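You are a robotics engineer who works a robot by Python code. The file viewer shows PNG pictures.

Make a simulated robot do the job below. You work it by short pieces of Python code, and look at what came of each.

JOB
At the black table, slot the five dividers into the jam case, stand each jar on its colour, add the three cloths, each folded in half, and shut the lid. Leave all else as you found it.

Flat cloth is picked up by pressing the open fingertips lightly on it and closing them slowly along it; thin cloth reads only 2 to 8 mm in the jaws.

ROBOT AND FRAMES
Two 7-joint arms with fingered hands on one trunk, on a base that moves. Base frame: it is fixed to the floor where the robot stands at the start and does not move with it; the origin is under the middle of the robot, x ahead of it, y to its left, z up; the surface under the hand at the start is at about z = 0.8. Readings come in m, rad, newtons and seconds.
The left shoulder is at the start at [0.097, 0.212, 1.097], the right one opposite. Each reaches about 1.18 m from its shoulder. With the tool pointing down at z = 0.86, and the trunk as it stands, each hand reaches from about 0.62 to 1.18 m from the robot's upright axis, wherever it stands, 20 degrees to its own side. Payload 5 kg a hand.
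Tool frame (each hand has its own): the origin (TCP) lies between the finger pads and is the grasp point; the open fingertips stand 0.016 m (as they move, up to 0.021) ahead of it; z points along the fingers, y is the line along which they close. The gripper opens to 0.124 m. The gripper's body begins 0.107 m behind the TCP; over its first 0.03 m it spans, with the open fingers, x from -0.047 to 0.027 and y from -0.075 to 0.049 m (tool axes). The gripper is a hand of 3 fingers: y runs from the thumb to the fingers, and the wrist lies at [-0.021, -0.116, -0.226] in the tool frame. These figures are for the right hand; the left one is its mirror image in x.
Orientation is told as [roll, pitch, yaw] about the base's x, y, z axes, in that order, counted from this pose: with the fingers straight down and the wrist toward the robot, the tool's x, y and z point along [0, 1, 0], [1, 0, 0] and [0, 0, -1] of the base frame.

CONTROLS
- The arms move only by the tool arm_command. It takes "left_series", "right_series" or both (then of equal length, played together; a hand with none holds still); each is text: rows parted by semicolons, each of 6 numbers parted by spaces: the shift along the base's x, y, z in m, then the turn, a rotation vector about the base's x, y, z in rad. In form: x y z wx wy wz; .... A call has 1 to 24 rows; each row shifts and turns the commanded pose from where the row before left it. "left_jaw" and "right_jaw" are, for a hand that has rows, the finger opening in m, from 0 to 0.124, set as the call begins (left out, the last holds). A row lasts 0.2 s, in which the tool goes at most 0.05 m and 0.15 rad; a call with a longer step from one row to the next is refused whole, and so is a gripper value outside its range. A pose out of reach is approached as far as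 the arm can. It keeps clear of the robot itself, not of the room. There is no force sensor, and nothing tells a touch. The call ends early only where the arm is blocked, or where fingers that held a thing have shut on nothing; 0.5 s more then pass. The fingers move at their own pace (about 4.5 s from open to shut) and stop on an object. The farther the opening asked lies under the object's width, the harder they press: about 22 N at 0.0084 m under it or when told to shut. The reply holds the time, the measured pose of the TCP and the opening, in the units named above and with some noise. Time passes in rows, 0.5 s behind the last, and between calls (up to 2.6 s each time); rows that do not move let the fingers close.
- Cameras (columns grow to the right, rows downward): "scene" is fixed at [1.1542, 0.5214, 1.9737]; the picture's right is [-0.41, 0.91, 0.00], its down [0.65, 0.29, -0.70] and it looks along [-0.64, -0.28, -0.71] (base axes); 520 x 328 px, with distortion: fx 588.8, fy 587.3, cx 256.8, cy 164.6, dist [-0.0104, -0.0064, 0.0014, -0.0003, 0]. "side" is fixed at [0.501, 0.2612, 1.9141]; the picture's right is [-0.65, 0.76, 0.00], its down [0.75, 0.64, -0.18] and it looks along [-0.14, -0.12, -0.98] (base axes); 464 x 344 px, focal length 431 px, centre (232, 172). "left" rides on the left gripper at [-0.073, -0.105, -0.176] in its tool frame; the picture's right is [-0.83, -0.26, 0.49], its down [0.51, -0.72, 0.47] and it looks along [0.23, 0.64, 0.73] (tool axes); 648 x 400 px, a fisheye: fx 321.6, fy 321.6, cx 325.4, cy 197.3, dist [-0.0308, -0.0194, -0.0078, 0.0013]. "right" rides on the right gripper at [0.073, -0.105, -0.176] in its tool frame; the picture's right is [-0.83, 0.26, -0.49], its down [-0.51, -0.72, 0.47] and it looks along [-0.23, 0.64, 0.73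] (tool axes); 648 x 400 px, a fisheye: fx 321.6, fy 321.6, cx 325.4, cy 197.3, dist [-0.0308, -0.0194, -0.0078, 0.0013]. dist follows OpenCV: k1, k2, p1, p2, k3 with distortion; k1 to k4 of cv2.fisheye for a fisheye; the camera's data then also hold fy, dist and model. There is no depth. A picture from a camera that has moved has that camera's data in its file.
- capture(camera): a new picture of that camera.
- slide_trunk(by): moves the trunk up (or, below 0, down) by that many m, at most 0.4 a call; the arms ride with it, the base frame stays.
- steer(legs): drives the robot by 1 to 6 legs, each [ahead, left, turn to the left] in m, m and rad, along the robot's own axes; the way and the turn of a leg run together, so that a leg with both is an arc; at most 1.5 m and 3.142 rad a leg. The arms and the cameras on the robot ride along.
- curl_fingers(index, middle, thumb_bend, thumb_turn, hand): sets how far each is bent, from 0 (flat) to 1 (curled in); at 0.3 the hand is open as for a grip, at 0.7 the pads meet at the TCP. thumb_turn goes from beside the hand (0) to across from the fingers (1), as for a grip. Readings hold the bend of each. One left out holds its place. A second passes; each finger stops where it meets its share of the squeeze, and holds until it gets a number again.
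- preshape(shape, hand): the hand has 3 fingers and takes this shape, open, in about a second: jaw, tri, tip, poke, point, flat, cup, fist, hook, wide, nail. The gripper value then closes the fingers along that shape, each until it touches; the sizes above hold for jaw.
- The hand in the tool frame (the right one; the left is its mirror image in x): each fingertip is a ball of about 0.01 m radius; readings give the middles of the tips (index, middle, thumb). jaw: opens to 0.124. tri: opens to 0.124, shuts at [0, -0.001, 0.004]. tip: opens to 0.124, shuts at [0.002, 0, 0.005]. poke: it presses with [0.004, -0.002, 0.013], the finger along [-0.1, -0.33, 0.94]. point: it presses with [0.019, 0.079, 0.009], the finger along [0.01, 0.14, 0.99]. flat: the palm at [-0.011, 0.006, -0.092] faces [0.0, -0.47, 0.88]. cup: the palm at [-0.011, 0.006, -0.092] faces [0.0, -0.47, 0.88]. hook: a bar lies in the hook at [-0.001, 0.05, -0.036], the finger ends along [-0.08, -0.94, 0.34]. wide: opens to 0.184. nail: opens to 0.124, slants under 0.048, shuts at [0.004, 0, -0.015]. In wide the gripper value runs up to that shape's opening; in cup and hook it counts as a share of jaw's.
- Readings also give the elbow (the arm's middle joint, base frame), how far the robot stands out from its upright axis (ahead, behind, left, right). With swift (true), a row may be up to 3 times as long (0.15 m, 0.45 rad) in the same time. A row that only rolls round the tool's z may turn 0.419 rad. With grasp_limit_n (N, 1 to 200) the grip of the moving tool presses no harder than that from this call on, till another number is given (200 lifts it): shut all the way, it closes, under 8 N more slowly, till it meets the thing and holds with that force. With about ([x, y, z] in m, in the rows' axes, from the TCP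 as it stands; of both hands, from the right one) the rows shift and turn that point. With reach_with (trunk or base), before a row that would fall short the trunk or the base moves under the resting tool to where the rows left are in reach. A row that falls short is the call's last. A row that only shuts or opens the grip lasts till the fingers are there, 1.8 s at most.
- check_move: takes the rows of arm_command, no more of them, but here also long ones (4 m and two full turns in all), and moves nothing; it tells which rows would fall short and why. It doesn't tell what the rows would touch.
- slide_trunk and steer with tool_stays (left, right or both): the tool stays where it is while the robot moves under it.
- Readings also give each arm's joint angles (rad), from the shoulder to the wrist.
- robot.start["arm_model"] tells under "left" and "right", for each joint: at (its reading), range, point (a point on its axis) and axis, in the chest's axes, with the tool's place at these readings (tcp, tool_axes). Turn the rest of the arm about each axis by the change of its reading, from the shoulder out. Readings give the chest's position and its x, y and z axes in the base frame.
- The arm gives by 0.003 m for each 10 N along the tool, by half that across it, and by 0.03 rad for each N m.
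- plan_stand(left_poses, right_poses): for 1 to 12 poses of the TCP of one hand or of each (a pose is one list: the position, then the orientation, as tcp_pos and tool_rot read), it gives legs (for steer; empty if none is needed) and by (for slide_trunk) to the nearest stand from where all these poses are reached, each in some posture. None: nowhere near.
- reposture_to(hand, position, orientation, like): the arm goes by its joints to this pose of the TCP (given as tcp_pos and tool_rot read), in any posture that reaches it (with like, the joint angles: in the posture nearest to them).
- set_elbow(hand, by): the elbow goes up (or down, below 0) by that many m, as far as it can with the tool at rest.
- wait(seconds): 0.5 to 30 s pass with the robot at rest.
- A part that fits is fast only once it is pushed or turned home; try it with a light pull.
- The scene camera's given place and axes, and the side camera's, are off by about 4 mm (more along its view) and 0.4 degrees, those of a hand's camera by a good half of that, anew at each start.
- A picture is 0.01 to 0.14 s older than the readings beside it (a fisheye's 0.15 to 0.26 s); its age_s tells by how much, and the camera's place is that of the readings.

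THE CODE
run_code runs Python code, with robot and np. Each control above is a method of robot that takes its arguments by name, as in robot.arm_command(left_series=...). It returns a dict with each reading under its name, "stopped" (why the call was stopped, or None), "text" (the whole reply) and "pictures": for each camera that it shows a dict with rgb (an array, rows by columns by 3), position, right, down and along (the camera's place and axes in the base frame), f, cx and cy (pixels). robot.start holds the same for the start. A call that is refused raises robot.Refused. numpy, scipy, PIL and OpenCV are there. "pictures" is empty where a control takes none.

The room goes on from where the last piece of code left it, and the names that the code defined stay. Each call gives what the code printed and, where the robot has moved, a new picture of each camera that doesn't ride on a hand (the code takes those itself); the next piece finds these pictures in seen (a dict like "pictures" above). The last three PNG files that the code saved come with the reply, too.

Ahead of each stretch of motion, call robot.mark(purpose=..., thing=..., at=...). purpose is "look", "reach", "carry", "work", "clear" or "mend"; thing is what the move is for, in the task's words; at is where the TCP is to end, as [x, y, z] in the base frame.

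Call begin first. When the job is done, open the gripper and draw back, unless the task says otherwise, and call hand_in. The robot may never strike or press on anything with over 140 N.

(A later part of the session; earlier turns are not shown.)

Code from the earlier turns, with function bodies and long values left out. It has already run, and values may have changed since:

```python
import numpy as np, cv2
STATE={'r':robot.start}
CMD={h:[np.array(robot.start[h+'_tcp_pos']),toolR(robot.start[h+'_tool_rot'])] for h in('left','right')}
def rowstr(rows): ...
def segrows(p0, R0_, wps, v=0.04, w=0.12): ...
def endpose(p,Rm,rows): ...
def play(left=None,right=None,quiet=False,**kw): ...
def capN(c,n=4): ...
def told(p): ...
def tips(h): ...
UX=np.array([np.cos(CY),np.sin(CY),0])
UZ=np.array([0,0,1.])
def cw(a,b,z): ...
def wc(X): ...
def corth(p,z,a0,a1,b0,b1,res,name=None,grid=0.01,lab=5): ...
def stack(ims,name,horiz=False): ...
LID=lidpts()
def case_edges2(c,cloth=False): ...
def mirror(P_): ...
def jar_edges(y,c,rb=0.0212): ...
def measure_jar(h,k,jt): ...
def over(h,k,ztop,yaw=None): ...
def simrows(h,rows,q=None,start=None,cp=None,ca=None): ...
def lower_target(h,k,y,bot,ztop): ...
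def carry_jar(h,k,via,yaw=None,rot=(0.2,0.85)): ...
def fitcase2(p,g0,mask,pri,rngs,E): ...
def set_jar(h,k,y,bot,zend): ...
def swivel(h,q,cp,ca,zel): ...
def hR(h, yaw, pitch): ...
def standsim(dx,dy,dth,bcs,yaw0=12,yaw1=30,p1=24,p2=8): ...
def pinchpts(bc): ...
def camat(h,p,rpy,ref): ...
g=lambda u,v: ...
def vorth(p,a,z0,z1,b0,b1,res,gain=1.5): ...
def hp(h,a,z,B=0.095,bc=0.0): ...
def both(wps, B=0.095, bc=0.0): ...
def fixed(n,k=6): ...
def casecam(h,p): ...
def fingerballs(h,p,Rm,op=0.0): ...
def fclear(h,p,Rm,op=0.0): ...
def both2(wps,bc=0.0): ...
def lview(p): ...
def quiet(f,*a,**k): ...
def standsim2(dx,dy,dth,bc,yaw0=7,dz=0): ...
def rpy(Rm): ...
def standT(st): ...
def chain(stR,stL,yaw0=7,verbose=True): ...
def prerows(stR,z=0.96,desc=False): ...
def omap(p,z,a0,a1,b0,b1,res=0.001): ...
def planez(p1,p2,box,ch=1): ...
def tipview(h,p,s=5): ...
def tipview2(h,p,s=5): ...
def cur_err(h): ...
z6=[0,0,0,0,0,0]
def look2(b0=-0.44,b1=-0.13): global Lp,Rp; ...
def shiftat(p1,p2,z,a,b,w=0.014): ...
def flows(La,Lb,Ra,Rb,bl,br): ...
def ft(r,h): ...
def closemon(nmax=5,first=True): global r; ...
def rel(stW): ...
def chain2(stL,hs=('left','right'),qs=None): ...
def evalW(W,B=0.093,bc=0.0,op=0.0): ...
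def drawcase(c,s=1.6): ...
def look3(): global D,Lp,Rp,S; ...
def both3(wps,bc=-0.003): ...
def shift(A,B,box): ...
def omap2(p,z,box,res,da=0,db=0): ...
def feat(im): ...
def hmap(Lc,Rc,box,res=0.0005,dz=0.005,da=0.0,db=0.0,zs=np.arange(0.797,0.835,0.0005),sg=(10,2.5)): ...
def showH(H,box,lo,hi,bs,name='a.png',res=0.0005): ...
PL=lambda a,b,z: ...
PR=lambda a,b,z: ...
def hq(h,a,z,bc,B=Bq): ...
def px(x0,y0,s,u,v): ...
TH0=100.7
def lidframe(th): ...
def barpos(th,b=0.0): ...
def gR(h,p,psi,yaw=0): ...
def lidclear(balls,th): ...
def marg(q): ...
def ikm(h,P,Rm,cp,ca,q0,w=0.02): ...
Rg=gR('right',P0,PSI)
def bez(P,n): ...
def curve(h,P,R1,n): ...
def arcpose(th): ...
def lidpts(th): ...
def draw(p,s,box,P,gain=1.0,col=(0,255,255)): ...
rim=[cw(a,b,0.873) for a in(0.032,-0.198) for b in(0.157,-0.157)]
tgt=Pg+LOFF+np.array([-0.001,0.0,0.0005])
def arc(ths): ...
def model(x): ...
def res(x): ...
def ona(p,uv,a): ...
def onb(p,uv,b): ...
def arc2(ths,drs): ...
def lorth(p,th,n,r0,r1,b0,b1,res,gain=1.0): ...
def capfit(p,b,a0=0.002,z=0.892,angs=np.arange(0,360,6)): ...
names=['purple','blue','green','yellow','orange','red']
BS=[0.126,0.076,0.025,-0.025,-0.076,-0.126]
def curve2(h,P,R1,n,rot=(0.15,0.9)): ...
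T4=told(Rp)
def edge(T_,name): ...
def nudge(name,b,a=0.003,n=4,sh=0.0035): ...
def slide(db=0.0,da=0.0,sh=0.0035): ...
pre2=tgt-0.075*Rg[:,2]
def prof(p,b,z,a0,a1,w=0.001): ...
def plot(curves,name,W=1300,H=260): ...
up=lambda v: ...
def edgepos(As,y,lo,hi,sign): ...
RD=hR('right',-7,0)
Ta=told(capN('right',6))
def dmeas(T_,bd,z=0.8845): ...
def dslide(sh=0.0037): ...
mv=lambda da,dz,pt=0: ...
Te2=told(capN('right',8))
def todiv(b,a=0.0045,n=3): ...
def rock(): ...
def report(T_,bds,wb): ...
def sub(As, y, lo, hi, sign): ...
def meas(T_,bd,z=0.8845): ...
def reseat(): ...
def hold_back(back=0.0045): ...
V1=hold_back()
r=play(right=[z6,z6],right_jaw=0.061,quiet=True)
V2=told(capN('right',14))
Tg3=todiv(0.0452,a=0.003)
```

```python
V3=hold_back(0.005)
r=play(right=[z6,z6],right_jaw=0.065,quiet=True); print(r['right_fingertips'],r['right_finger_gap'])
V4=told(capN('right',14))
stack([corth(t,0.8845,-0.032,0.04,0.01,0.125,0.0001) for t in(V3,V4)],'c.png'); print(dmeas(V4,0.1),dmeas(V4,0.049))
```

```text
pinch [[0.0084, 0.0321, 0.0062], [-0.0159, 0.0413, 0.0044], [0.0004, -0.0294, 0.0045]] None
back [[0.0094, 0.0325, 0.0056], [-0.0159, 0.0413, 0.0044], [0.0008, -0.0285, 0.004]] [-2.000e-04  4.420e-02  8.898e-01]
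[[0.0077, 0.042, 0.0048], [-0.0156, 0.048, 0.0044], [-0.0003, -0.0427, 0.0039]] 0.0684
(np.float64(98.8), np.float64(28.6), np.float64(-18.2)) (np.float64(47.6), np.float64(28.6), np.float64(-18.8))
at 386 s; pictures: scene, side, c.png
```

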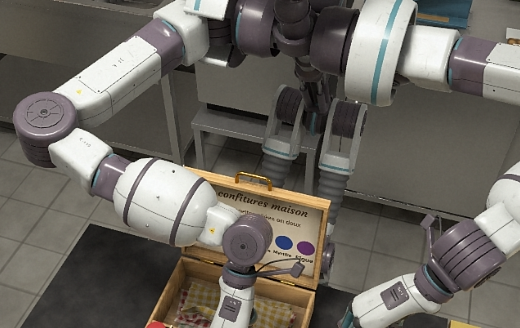

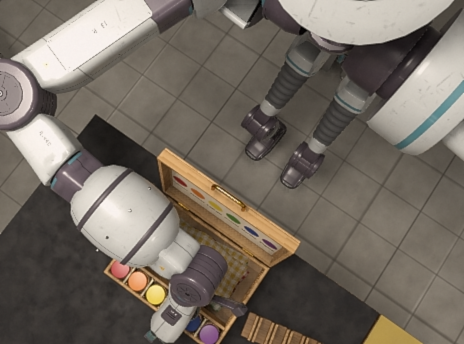

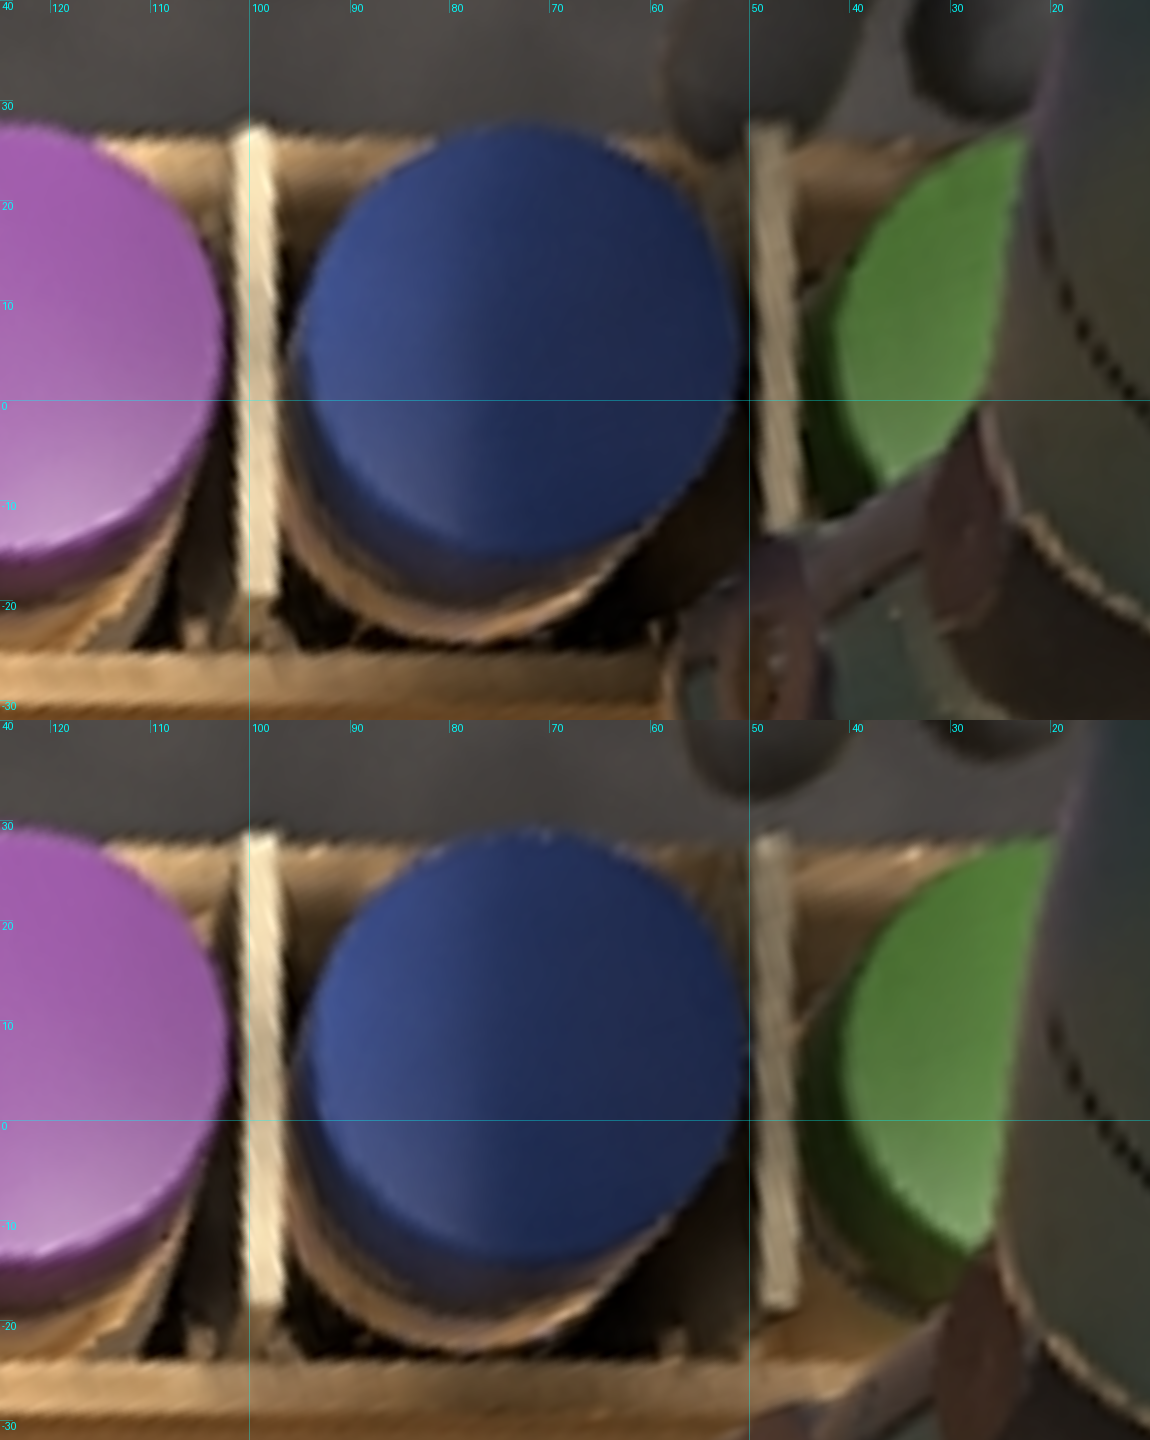

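```python
Tg4=todiv(0.0955,a=0.0035)
m=dmeas(Tg4,0.1); tp=np.array([wc(t) for t in tips('right')]); print(m)
corth(Tg4,0.8845,-0.045,0.06,0.06,0.165,0.0001).save('c.png')
if abs(m[0]/1000-(tp[0,1]+tp[2,1])/2)<0.0028:
    V5=hold_back(0.005)
    r=play(right=[z6,z6],right_jaw=0.061,quiet=True); print(r['right_fingertips'],r['right_finger_gap'])
    V6=told(capN('right',14))
    stack([corth(t,0.8845,-0.03,0.036,0.06,0.165,0.00011) for t in(Tg4,V5,V6)],'c.png'); print(dmeas(V6,0.1))
    for t in(Ta,Te2,Tg4,V6):
        w=sub(*prof(t,0.148,0.8845,0.015,0.04,0.004),0.022,0.033,-1); pa=sub(*prof(t,0.135,0.8845,-0.04,-0.02,0.01),-0.034,-0.026,1); mm=dmeas(t,0.099)
        c=wc(t['position']); ca_,H=c[0]*1000,(c[2]-0.8845)*1000; Hr=H*61/(w-pa); f=lambda x,h:(x-ca_)*(Hr-h)/H
        print('front gap %.2f rear gap %.2f'%(f(w,0)-8-f(mm[1],16),f(mm[2],16)-f(pa,0)-5))
```

```text
[array([0.0474, 0.0964, 0.8831]), array([0.0445, 0.0737, 0.8836]), array([-0.0376,  0.0992,  0.8844])]
(np.float64(99.0), np.float64(29.1), np.float64(-18.0))
pinch [[0.0088, 0.0322, 0.0059], [-0.0152, 0.042, 0.0044], [0.0002, -0.0301, 0.0035]] None
back [[0.0093, 0.0335, 0.0064], [-0.0152, 0.042, 0.0044], [-0.0002, -0.0294, 0.0042]] [5.000e-04 9.430e-02 8.895e-01]
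[[0.0086, 0.0413, 0.0053], [-0.0159, 0.0449, 0.005], [0.0, -0.0424, 0.0033]] 0.0648
(np.float64(98.4), np.float64(28.8), np.float64(-18.2))
front gap 0.14 rear gap 1.33
front gap 0.73 rear gap 0.64
front gap 1.16 rear gap 0.27
front gap 1.16 rear gap 0.37
at 392 s; pictures: scene, side, c.png
```

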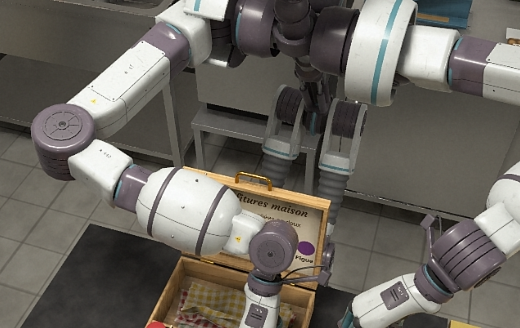

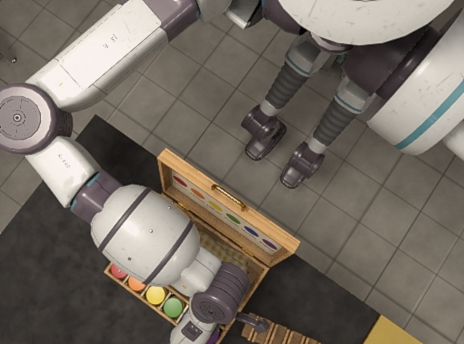

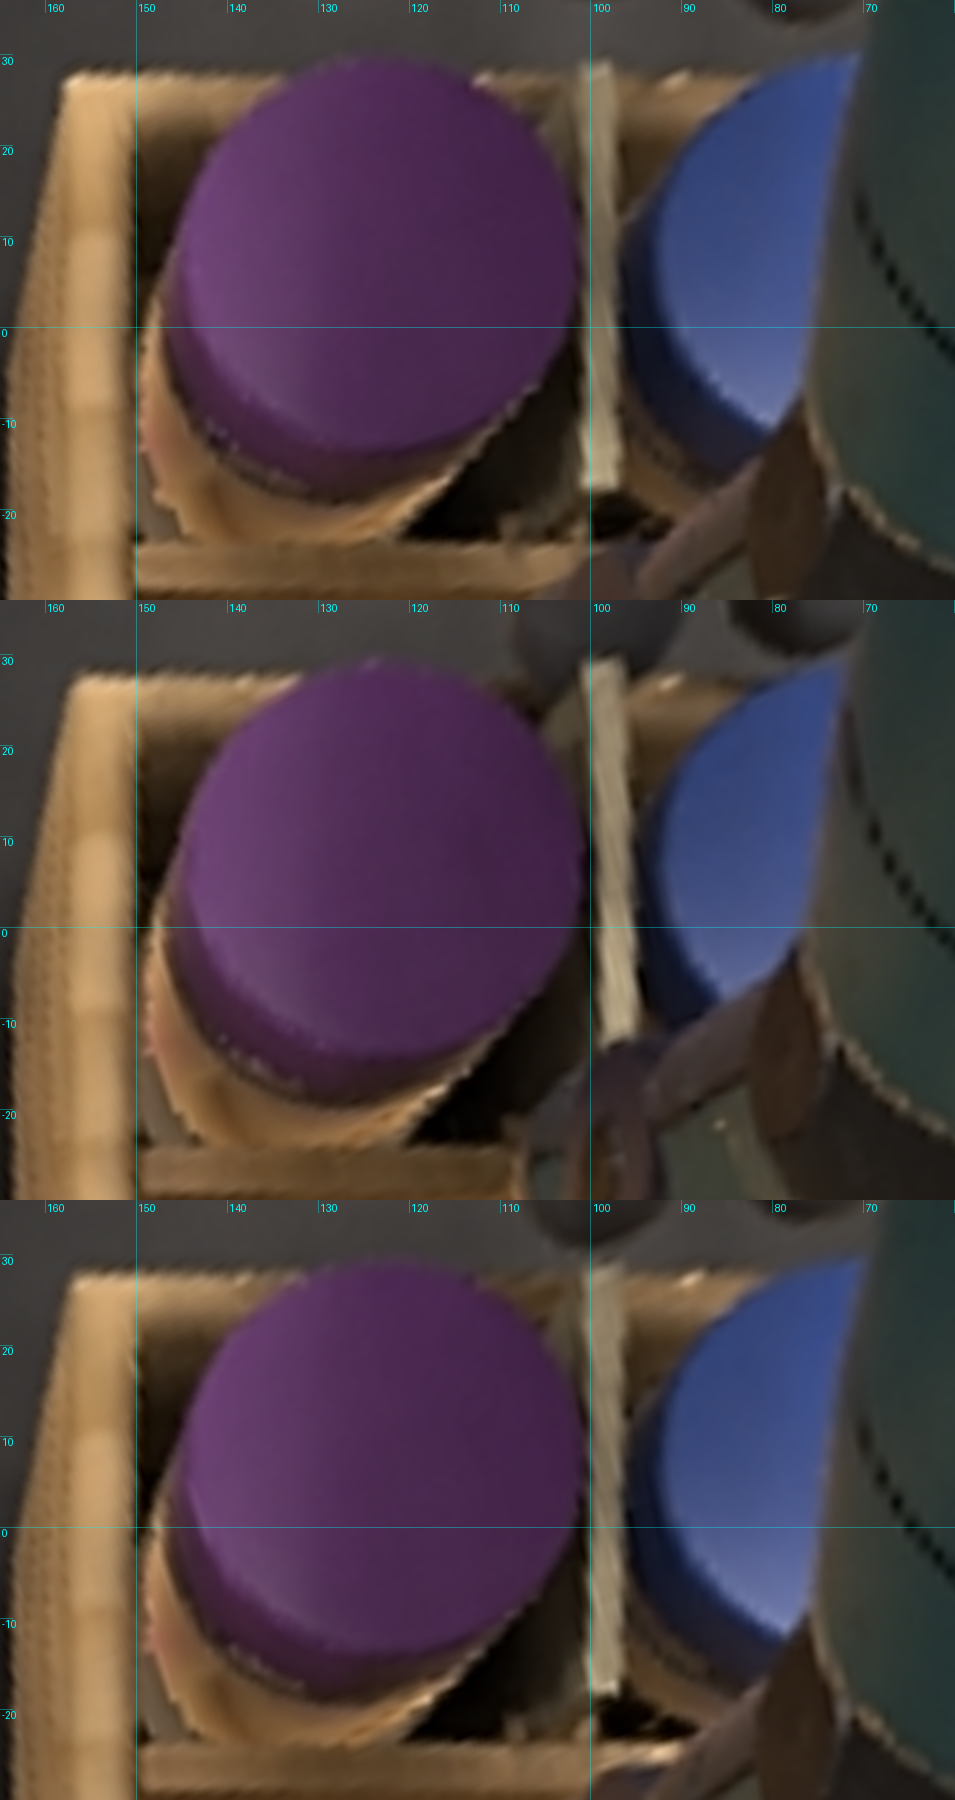

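```python
T4g=dict(T4); T4g['rgb']=np.clip((T4['rgb']/255.0)**0.6*300,0,255).astype(np.uint8)
corth(T4g,0.8845,-0.035,0.036,-0.125,-0.035,0.00008).save('c.png')
r=STATE['r']; cp,ca=np.array(r['chest position']),r['chest axes']
pn=CMD['right'][0]
rows=curve2('right',[pn+0.16*UZ+0.01*UX,pre2-0.05*Rg[:,2]+0.05*UX,pre2],Rg,14,rot=(0.12,0.85))
p,Rm=CMD['right']; out=[]
for i,row in enumerate(rows):
    p,Rm=endpose(p,Rm,[row]); out.append(min(np.linalg.norm(LID-c,axis=1).min()-rr for c,rr in fingerballs('right',p,Rm,0.061)))
m,q=simrows('right',rows); print(min(out),np.round(np.array(rows)[:2,:3],4))
rows_up=rows
```

```text
right 14 rows e0.000 elb [ 0.5  -0.28  1.36] q [ 2.28  0.57 -1.29  2.24  1.76 -1.71  1.66] up 0.149 fore 0.076 wr 0.069 hand 0.111 cam 0.131
0.07168813292729957 [[ 0.0004 -0.0004  0.018 ]
 [-0.0016 -0.0021  0.026 ]]
at 392 s; pictures: c.png
```

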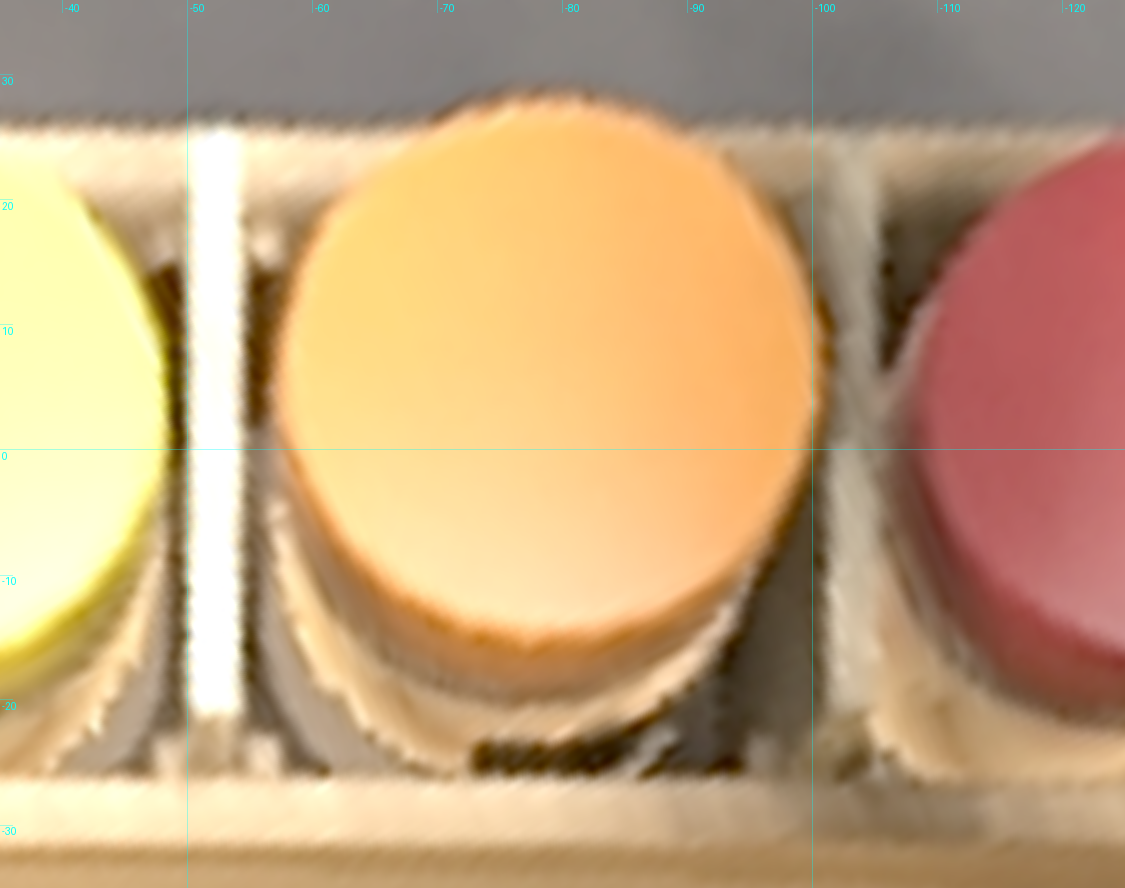

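```python
robot.mark(purpose='reach',thing='lid',at=[float(x) for x in tgt])
r=play(right=rows_up)
D=fixed('side',12); Rp=capN('right',8); Lp=capN('left',10)
for n,b in zip(names,BS): print(n,capfit(D,b))
stack([corth(D,0.889,-0.04,0.05,-0.17,0.17,0.00025),corth(told(Lp),0.889,-0.04,0.05,-0.17,0.17,0.00025),corth(told(Rp),0.889,-0.04,0.05,-0.17,0.17,0.00025)],'b.png')
draw(told(Rp),4,(120,60,450,370),[x+0.003*UX for x in lidpts(TH0)]+list(tips('right'))).save('a.png')
```

```text
t 394.9 stopped None
right [0.4621, 0.185, 1.1978] [0.072, 0.415, 0.099] gap 0.0622 elbow [0.4981, -0.2842, 1.3551] q [2.286, 0.576, -1.293, 2.243, 1.758, -1.71, 1.656]
  err [ 0.6 -1.  -0.8] [ 0.002 -0.004 -0.001]
purple [  1.22 126.02  20.86]
blue [ 2.08 77.32 21.64]
green [ 1.52 24.95 21.86]
yellow [  0.33 -24.81  21.05]
orange [  0.16 -76.77  20.8 ]
red [   2.22 -126.86   21.7 ]
at 395 s; pictures: scene, side, b.png, a.png
```

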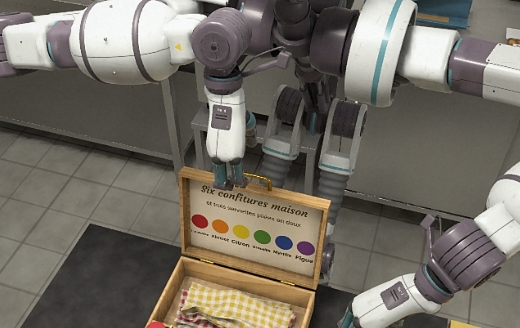

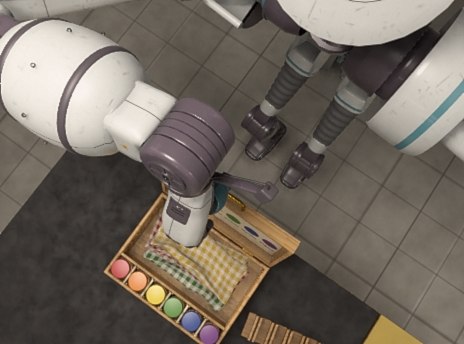

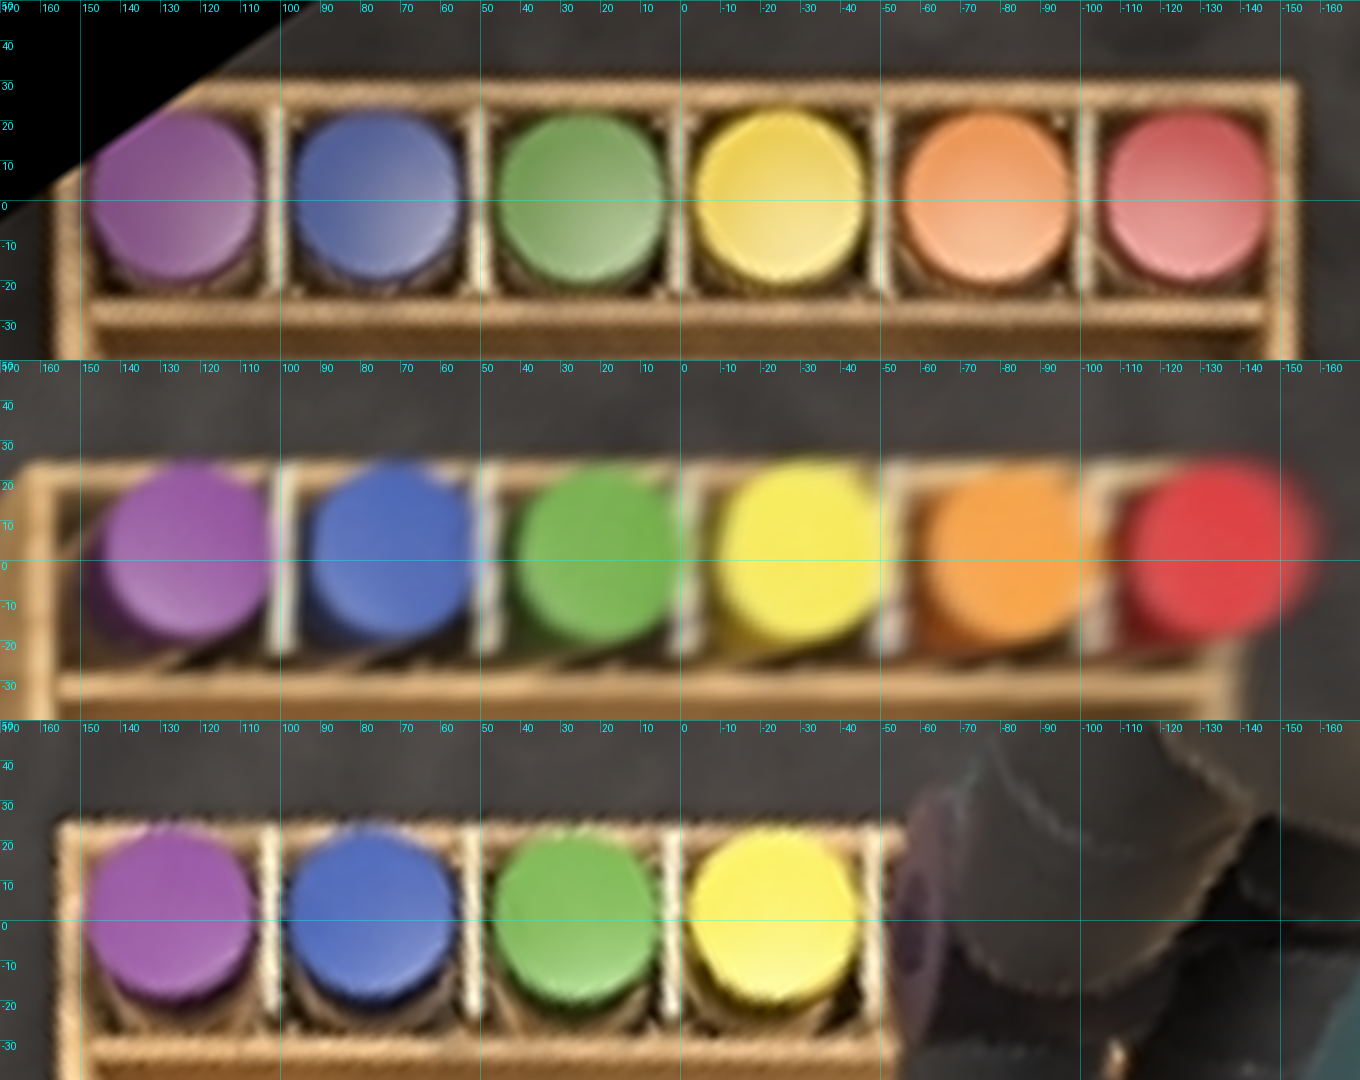

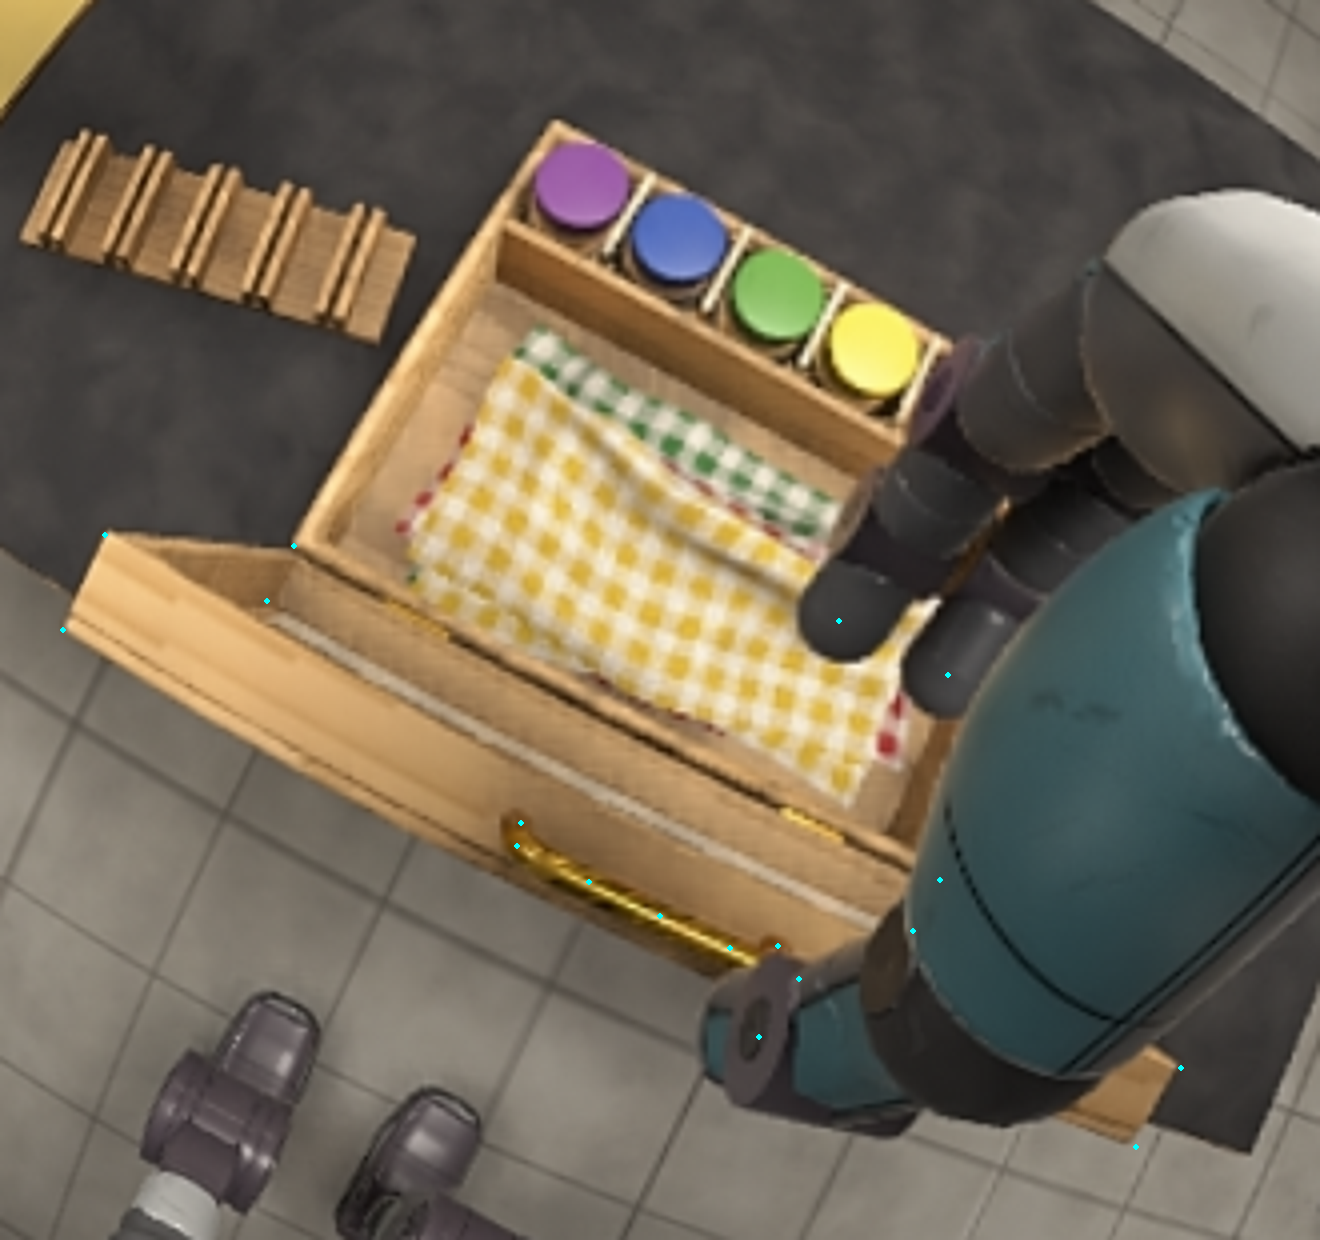

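```python
p0=CMD['right'][0]
r=play(right=segrows(*CMD['right'],[(p0+(tgt-p0)*s,Rg,1) for s in(0.1,0.25,0.42,0.6,0.75,0.87,0.96,1.0)]),right_jaw=0.02,quiet=True)
print(wc(r['right_tcp_pos']),r['right_finger_gap'])
assert r['stopped'] is None and np.linalg.norm(np.array(r['right_tcp_pos'])-tgt)<0.0035
robot.mark(purpose='work',thing='lid',at=[float(x) for x in arcpose(0.8)[0]])
ths=[100.2,98.3,94.5,89,82,74.5,67,59.5,52,44.5,37,30,23.5,17.5,12.5,8.8,6.3,4.7,3.6,2.8]
drs=[0,0,-0.0005,-0.001,-0.0015,-0.002]+[-0.002]*14
r=play(right=arc2(ths,drs),right_jaw=0.012); print(r['right_fingertips'])
assert r['stopped'] is None
r=play(right=[up(-0.003),up(-0.003),up(-0.002),up(-0.001)],right_jaw=0.032); print(r['right_fingertips'])
Lp=capN('left',6);Rp=capN('right',6)
vorth(told(Rp),0.038,0.79,0.93,-0.17,0.17,0.00025,1.6).save('c.png')
draw(told(Rp),3,(40,60,480,400),list(tips('right')),1.3).save('e.png'); draw(told(Lp),5,(320,60,590,250),[]).save('f.png')
```

```text
[-0.25589348 -0.00129111  1.1294    ] 0.0204
t 401.3 stopped None
right [0.7477, 0.2184, 0.8977] [0.068, 1.063, 0.098] gap 0.0126 elbow [0.5591, -0.095, 1.1591] q [1.857, 0.168, -1.541, 0.944, 1.738, -1.747, 0.77]
  err [ 1.8 -1.1 -1.7] [-0.001 -0.001  0.   ]
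[[0.0077, 0.0159, 0.0048], [-0.0155, 0.0159, 0.005], [-0.001, -0.017, 0.0034]]
t 402.3 stopped None
right [0.7474, 0.2183, 0.8895] [0.068, 1.063, 0.098] gap 0.0329 elbow [0.558, -0.094, 1.1539] q [1.848, 0.164, -1.541, 0.935, 1.731, -1.74, 0.763]
  err [ 1.5 -1.2 -0.9] [-0.001 -0.001  0.   ]
[[0.0094, 0.0264, 0.0047], [-0.0151, 0.0262, 0.0045], [0.0, -0.0259, 0.003]]
at 402 s; pictures: scene, side, c.png, e.png, f.png
```

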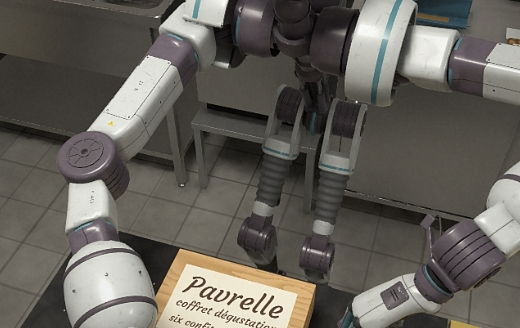

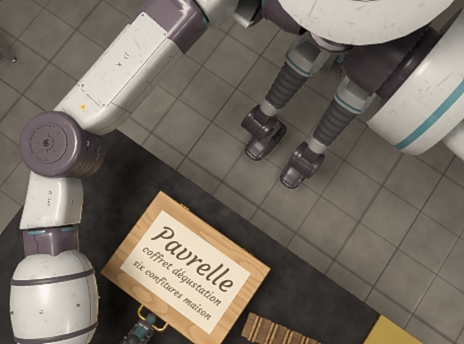

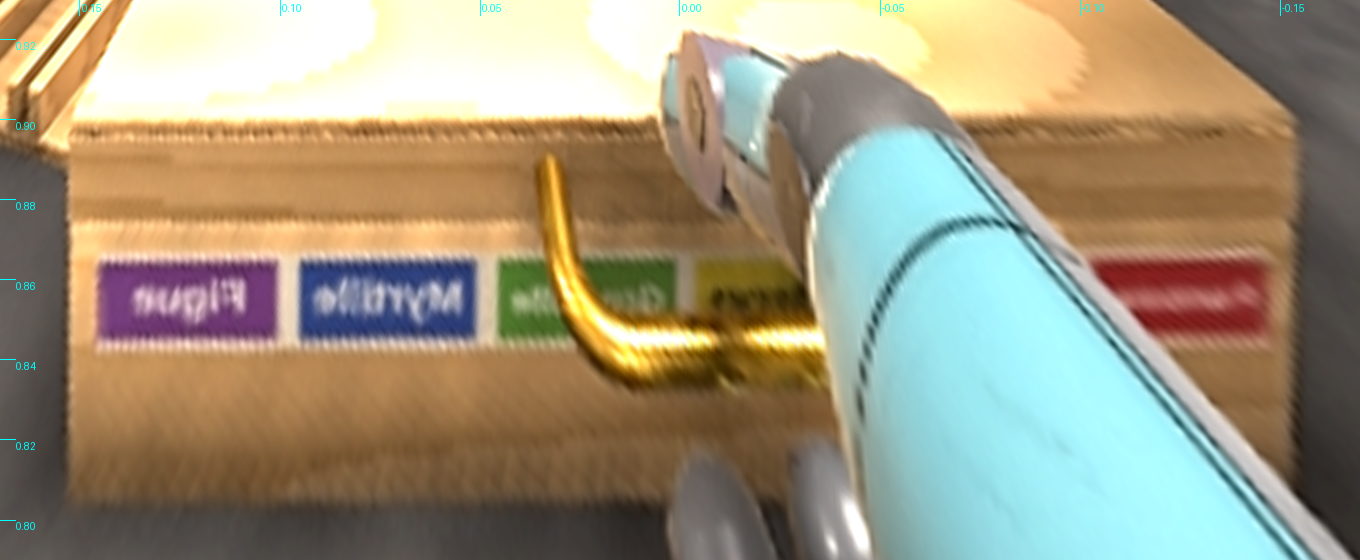

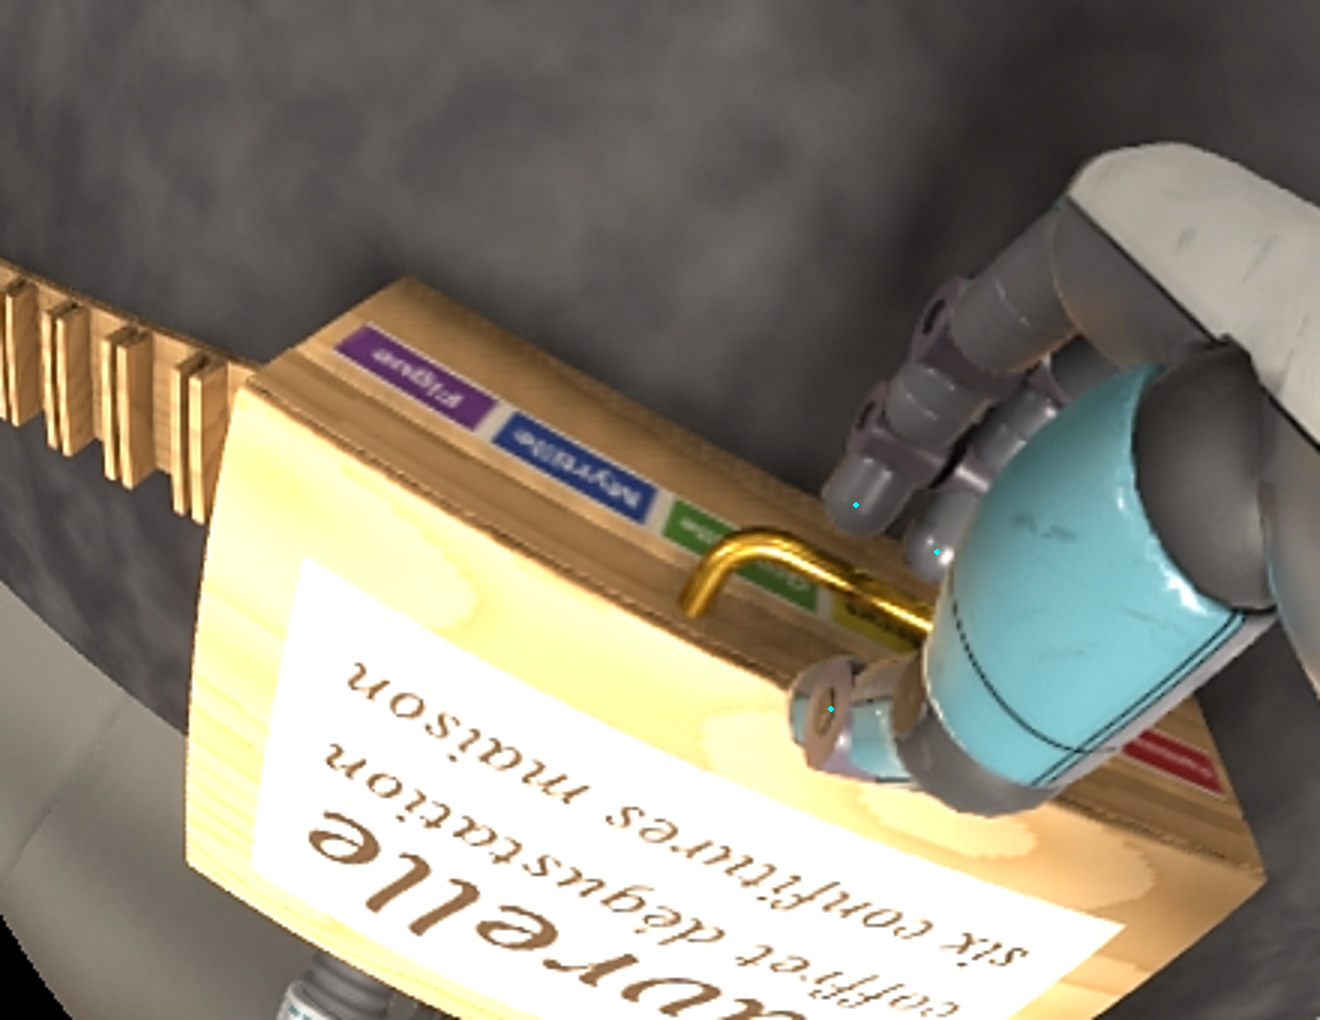

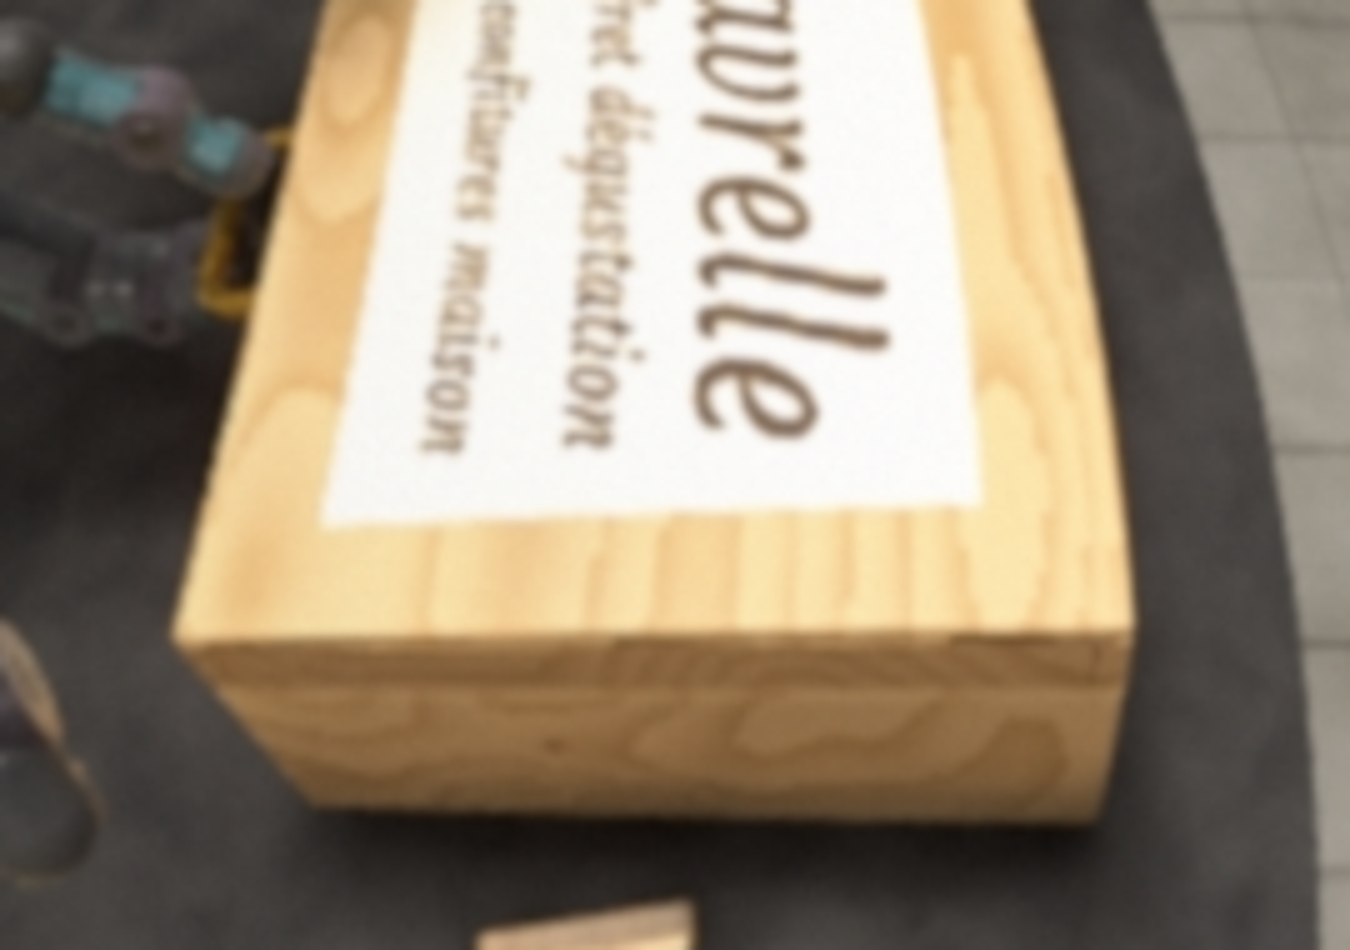

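```python
pn,Rn=CMD['right']; END=cw(0.09,-0.23,1.06)
rows=curve2('right',[pn-0.11*Rn[:,2],cw(0.13,-0.10,1.03),END],hR('right',20,10),12,rot=(0.15,1.0))
print(np.round(np.linalg.norm(np.array(rows)[:,:3],axis=1),3))
bar=np.array([barpos(0,b)+0.003*UX+dz*UZ for b in np.linspace(-0.04,0.04,17) for dz in(0,-0.003)]); p,Rm=CMD['right']; out=[]
for i,row in enumerate(rows):
    for k in range(4):
        p,Rm=endpose(p,Rm,[np.array(row)/4]); fb=fingerballs('right',p,Rm,min(0.08,0.032+0.027*(0.2*i+0.05*k+0.2)))
        out.append(min(min(np.linalg.norm(bar-c,axis=1).min()-rr-0.004 for c,rr in fb),lidclear(fb,0)))
print(np.round(out[:16],3)); t=robot.check_move(right_series=rowstr(rows))['text']; print(t)
assert min(out)>0.003 and 'every row is in reach' in t
robot.mark(purpose='clear',thing='lid',at=[float(x) for x in END])
r=play(right=rows,right_jaw=0.08)
S=fixed('scene',4); D=fixed('side',4); Lp=capN('left',6); Rp=capN('right',6)
stack([draw(told(Lp),2,(0,0,648,400),[]),draw(told(Rp),2,(0,0,648,400),[])],'b.png')
draw(D,5,(60,140,340,344),lidpts(0)+rim,1.1).save('f.png')
```

```text
[0.014 0.02  0.023 0.026 0.029 0.032 0.035 0.036 0.035 0.032 0.027 0.019]
[0.003 0.004 0.005 0.007 0.01  0.013 0.016 0.02  0.024 0.029 0.034 0.039
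 0.044 0.049 0.054 0.06 ]
every row is in reach
right fingertips at the last pose, as now bent (base frame): [[0.818, 0.012, 1.05], [0.828, -0.01, 1.049], [0.776, -0.019, 1.06]]
t 405.3 stopped None
right [0.7997, -0.007, 1.0585] [0.059, 0.166, 0.454] gap 0.0784 elbow [0.4391, -0.3877, 1.2439] q [2.026, 0.846, -1.436, 1.707, 1.421, -1.237, 0.471]
  err [ 1.1 -0.9 -1.5] [-0.002  0.001  0.001]
at 405 s; pictures: scene, side, b.png, f.png
```

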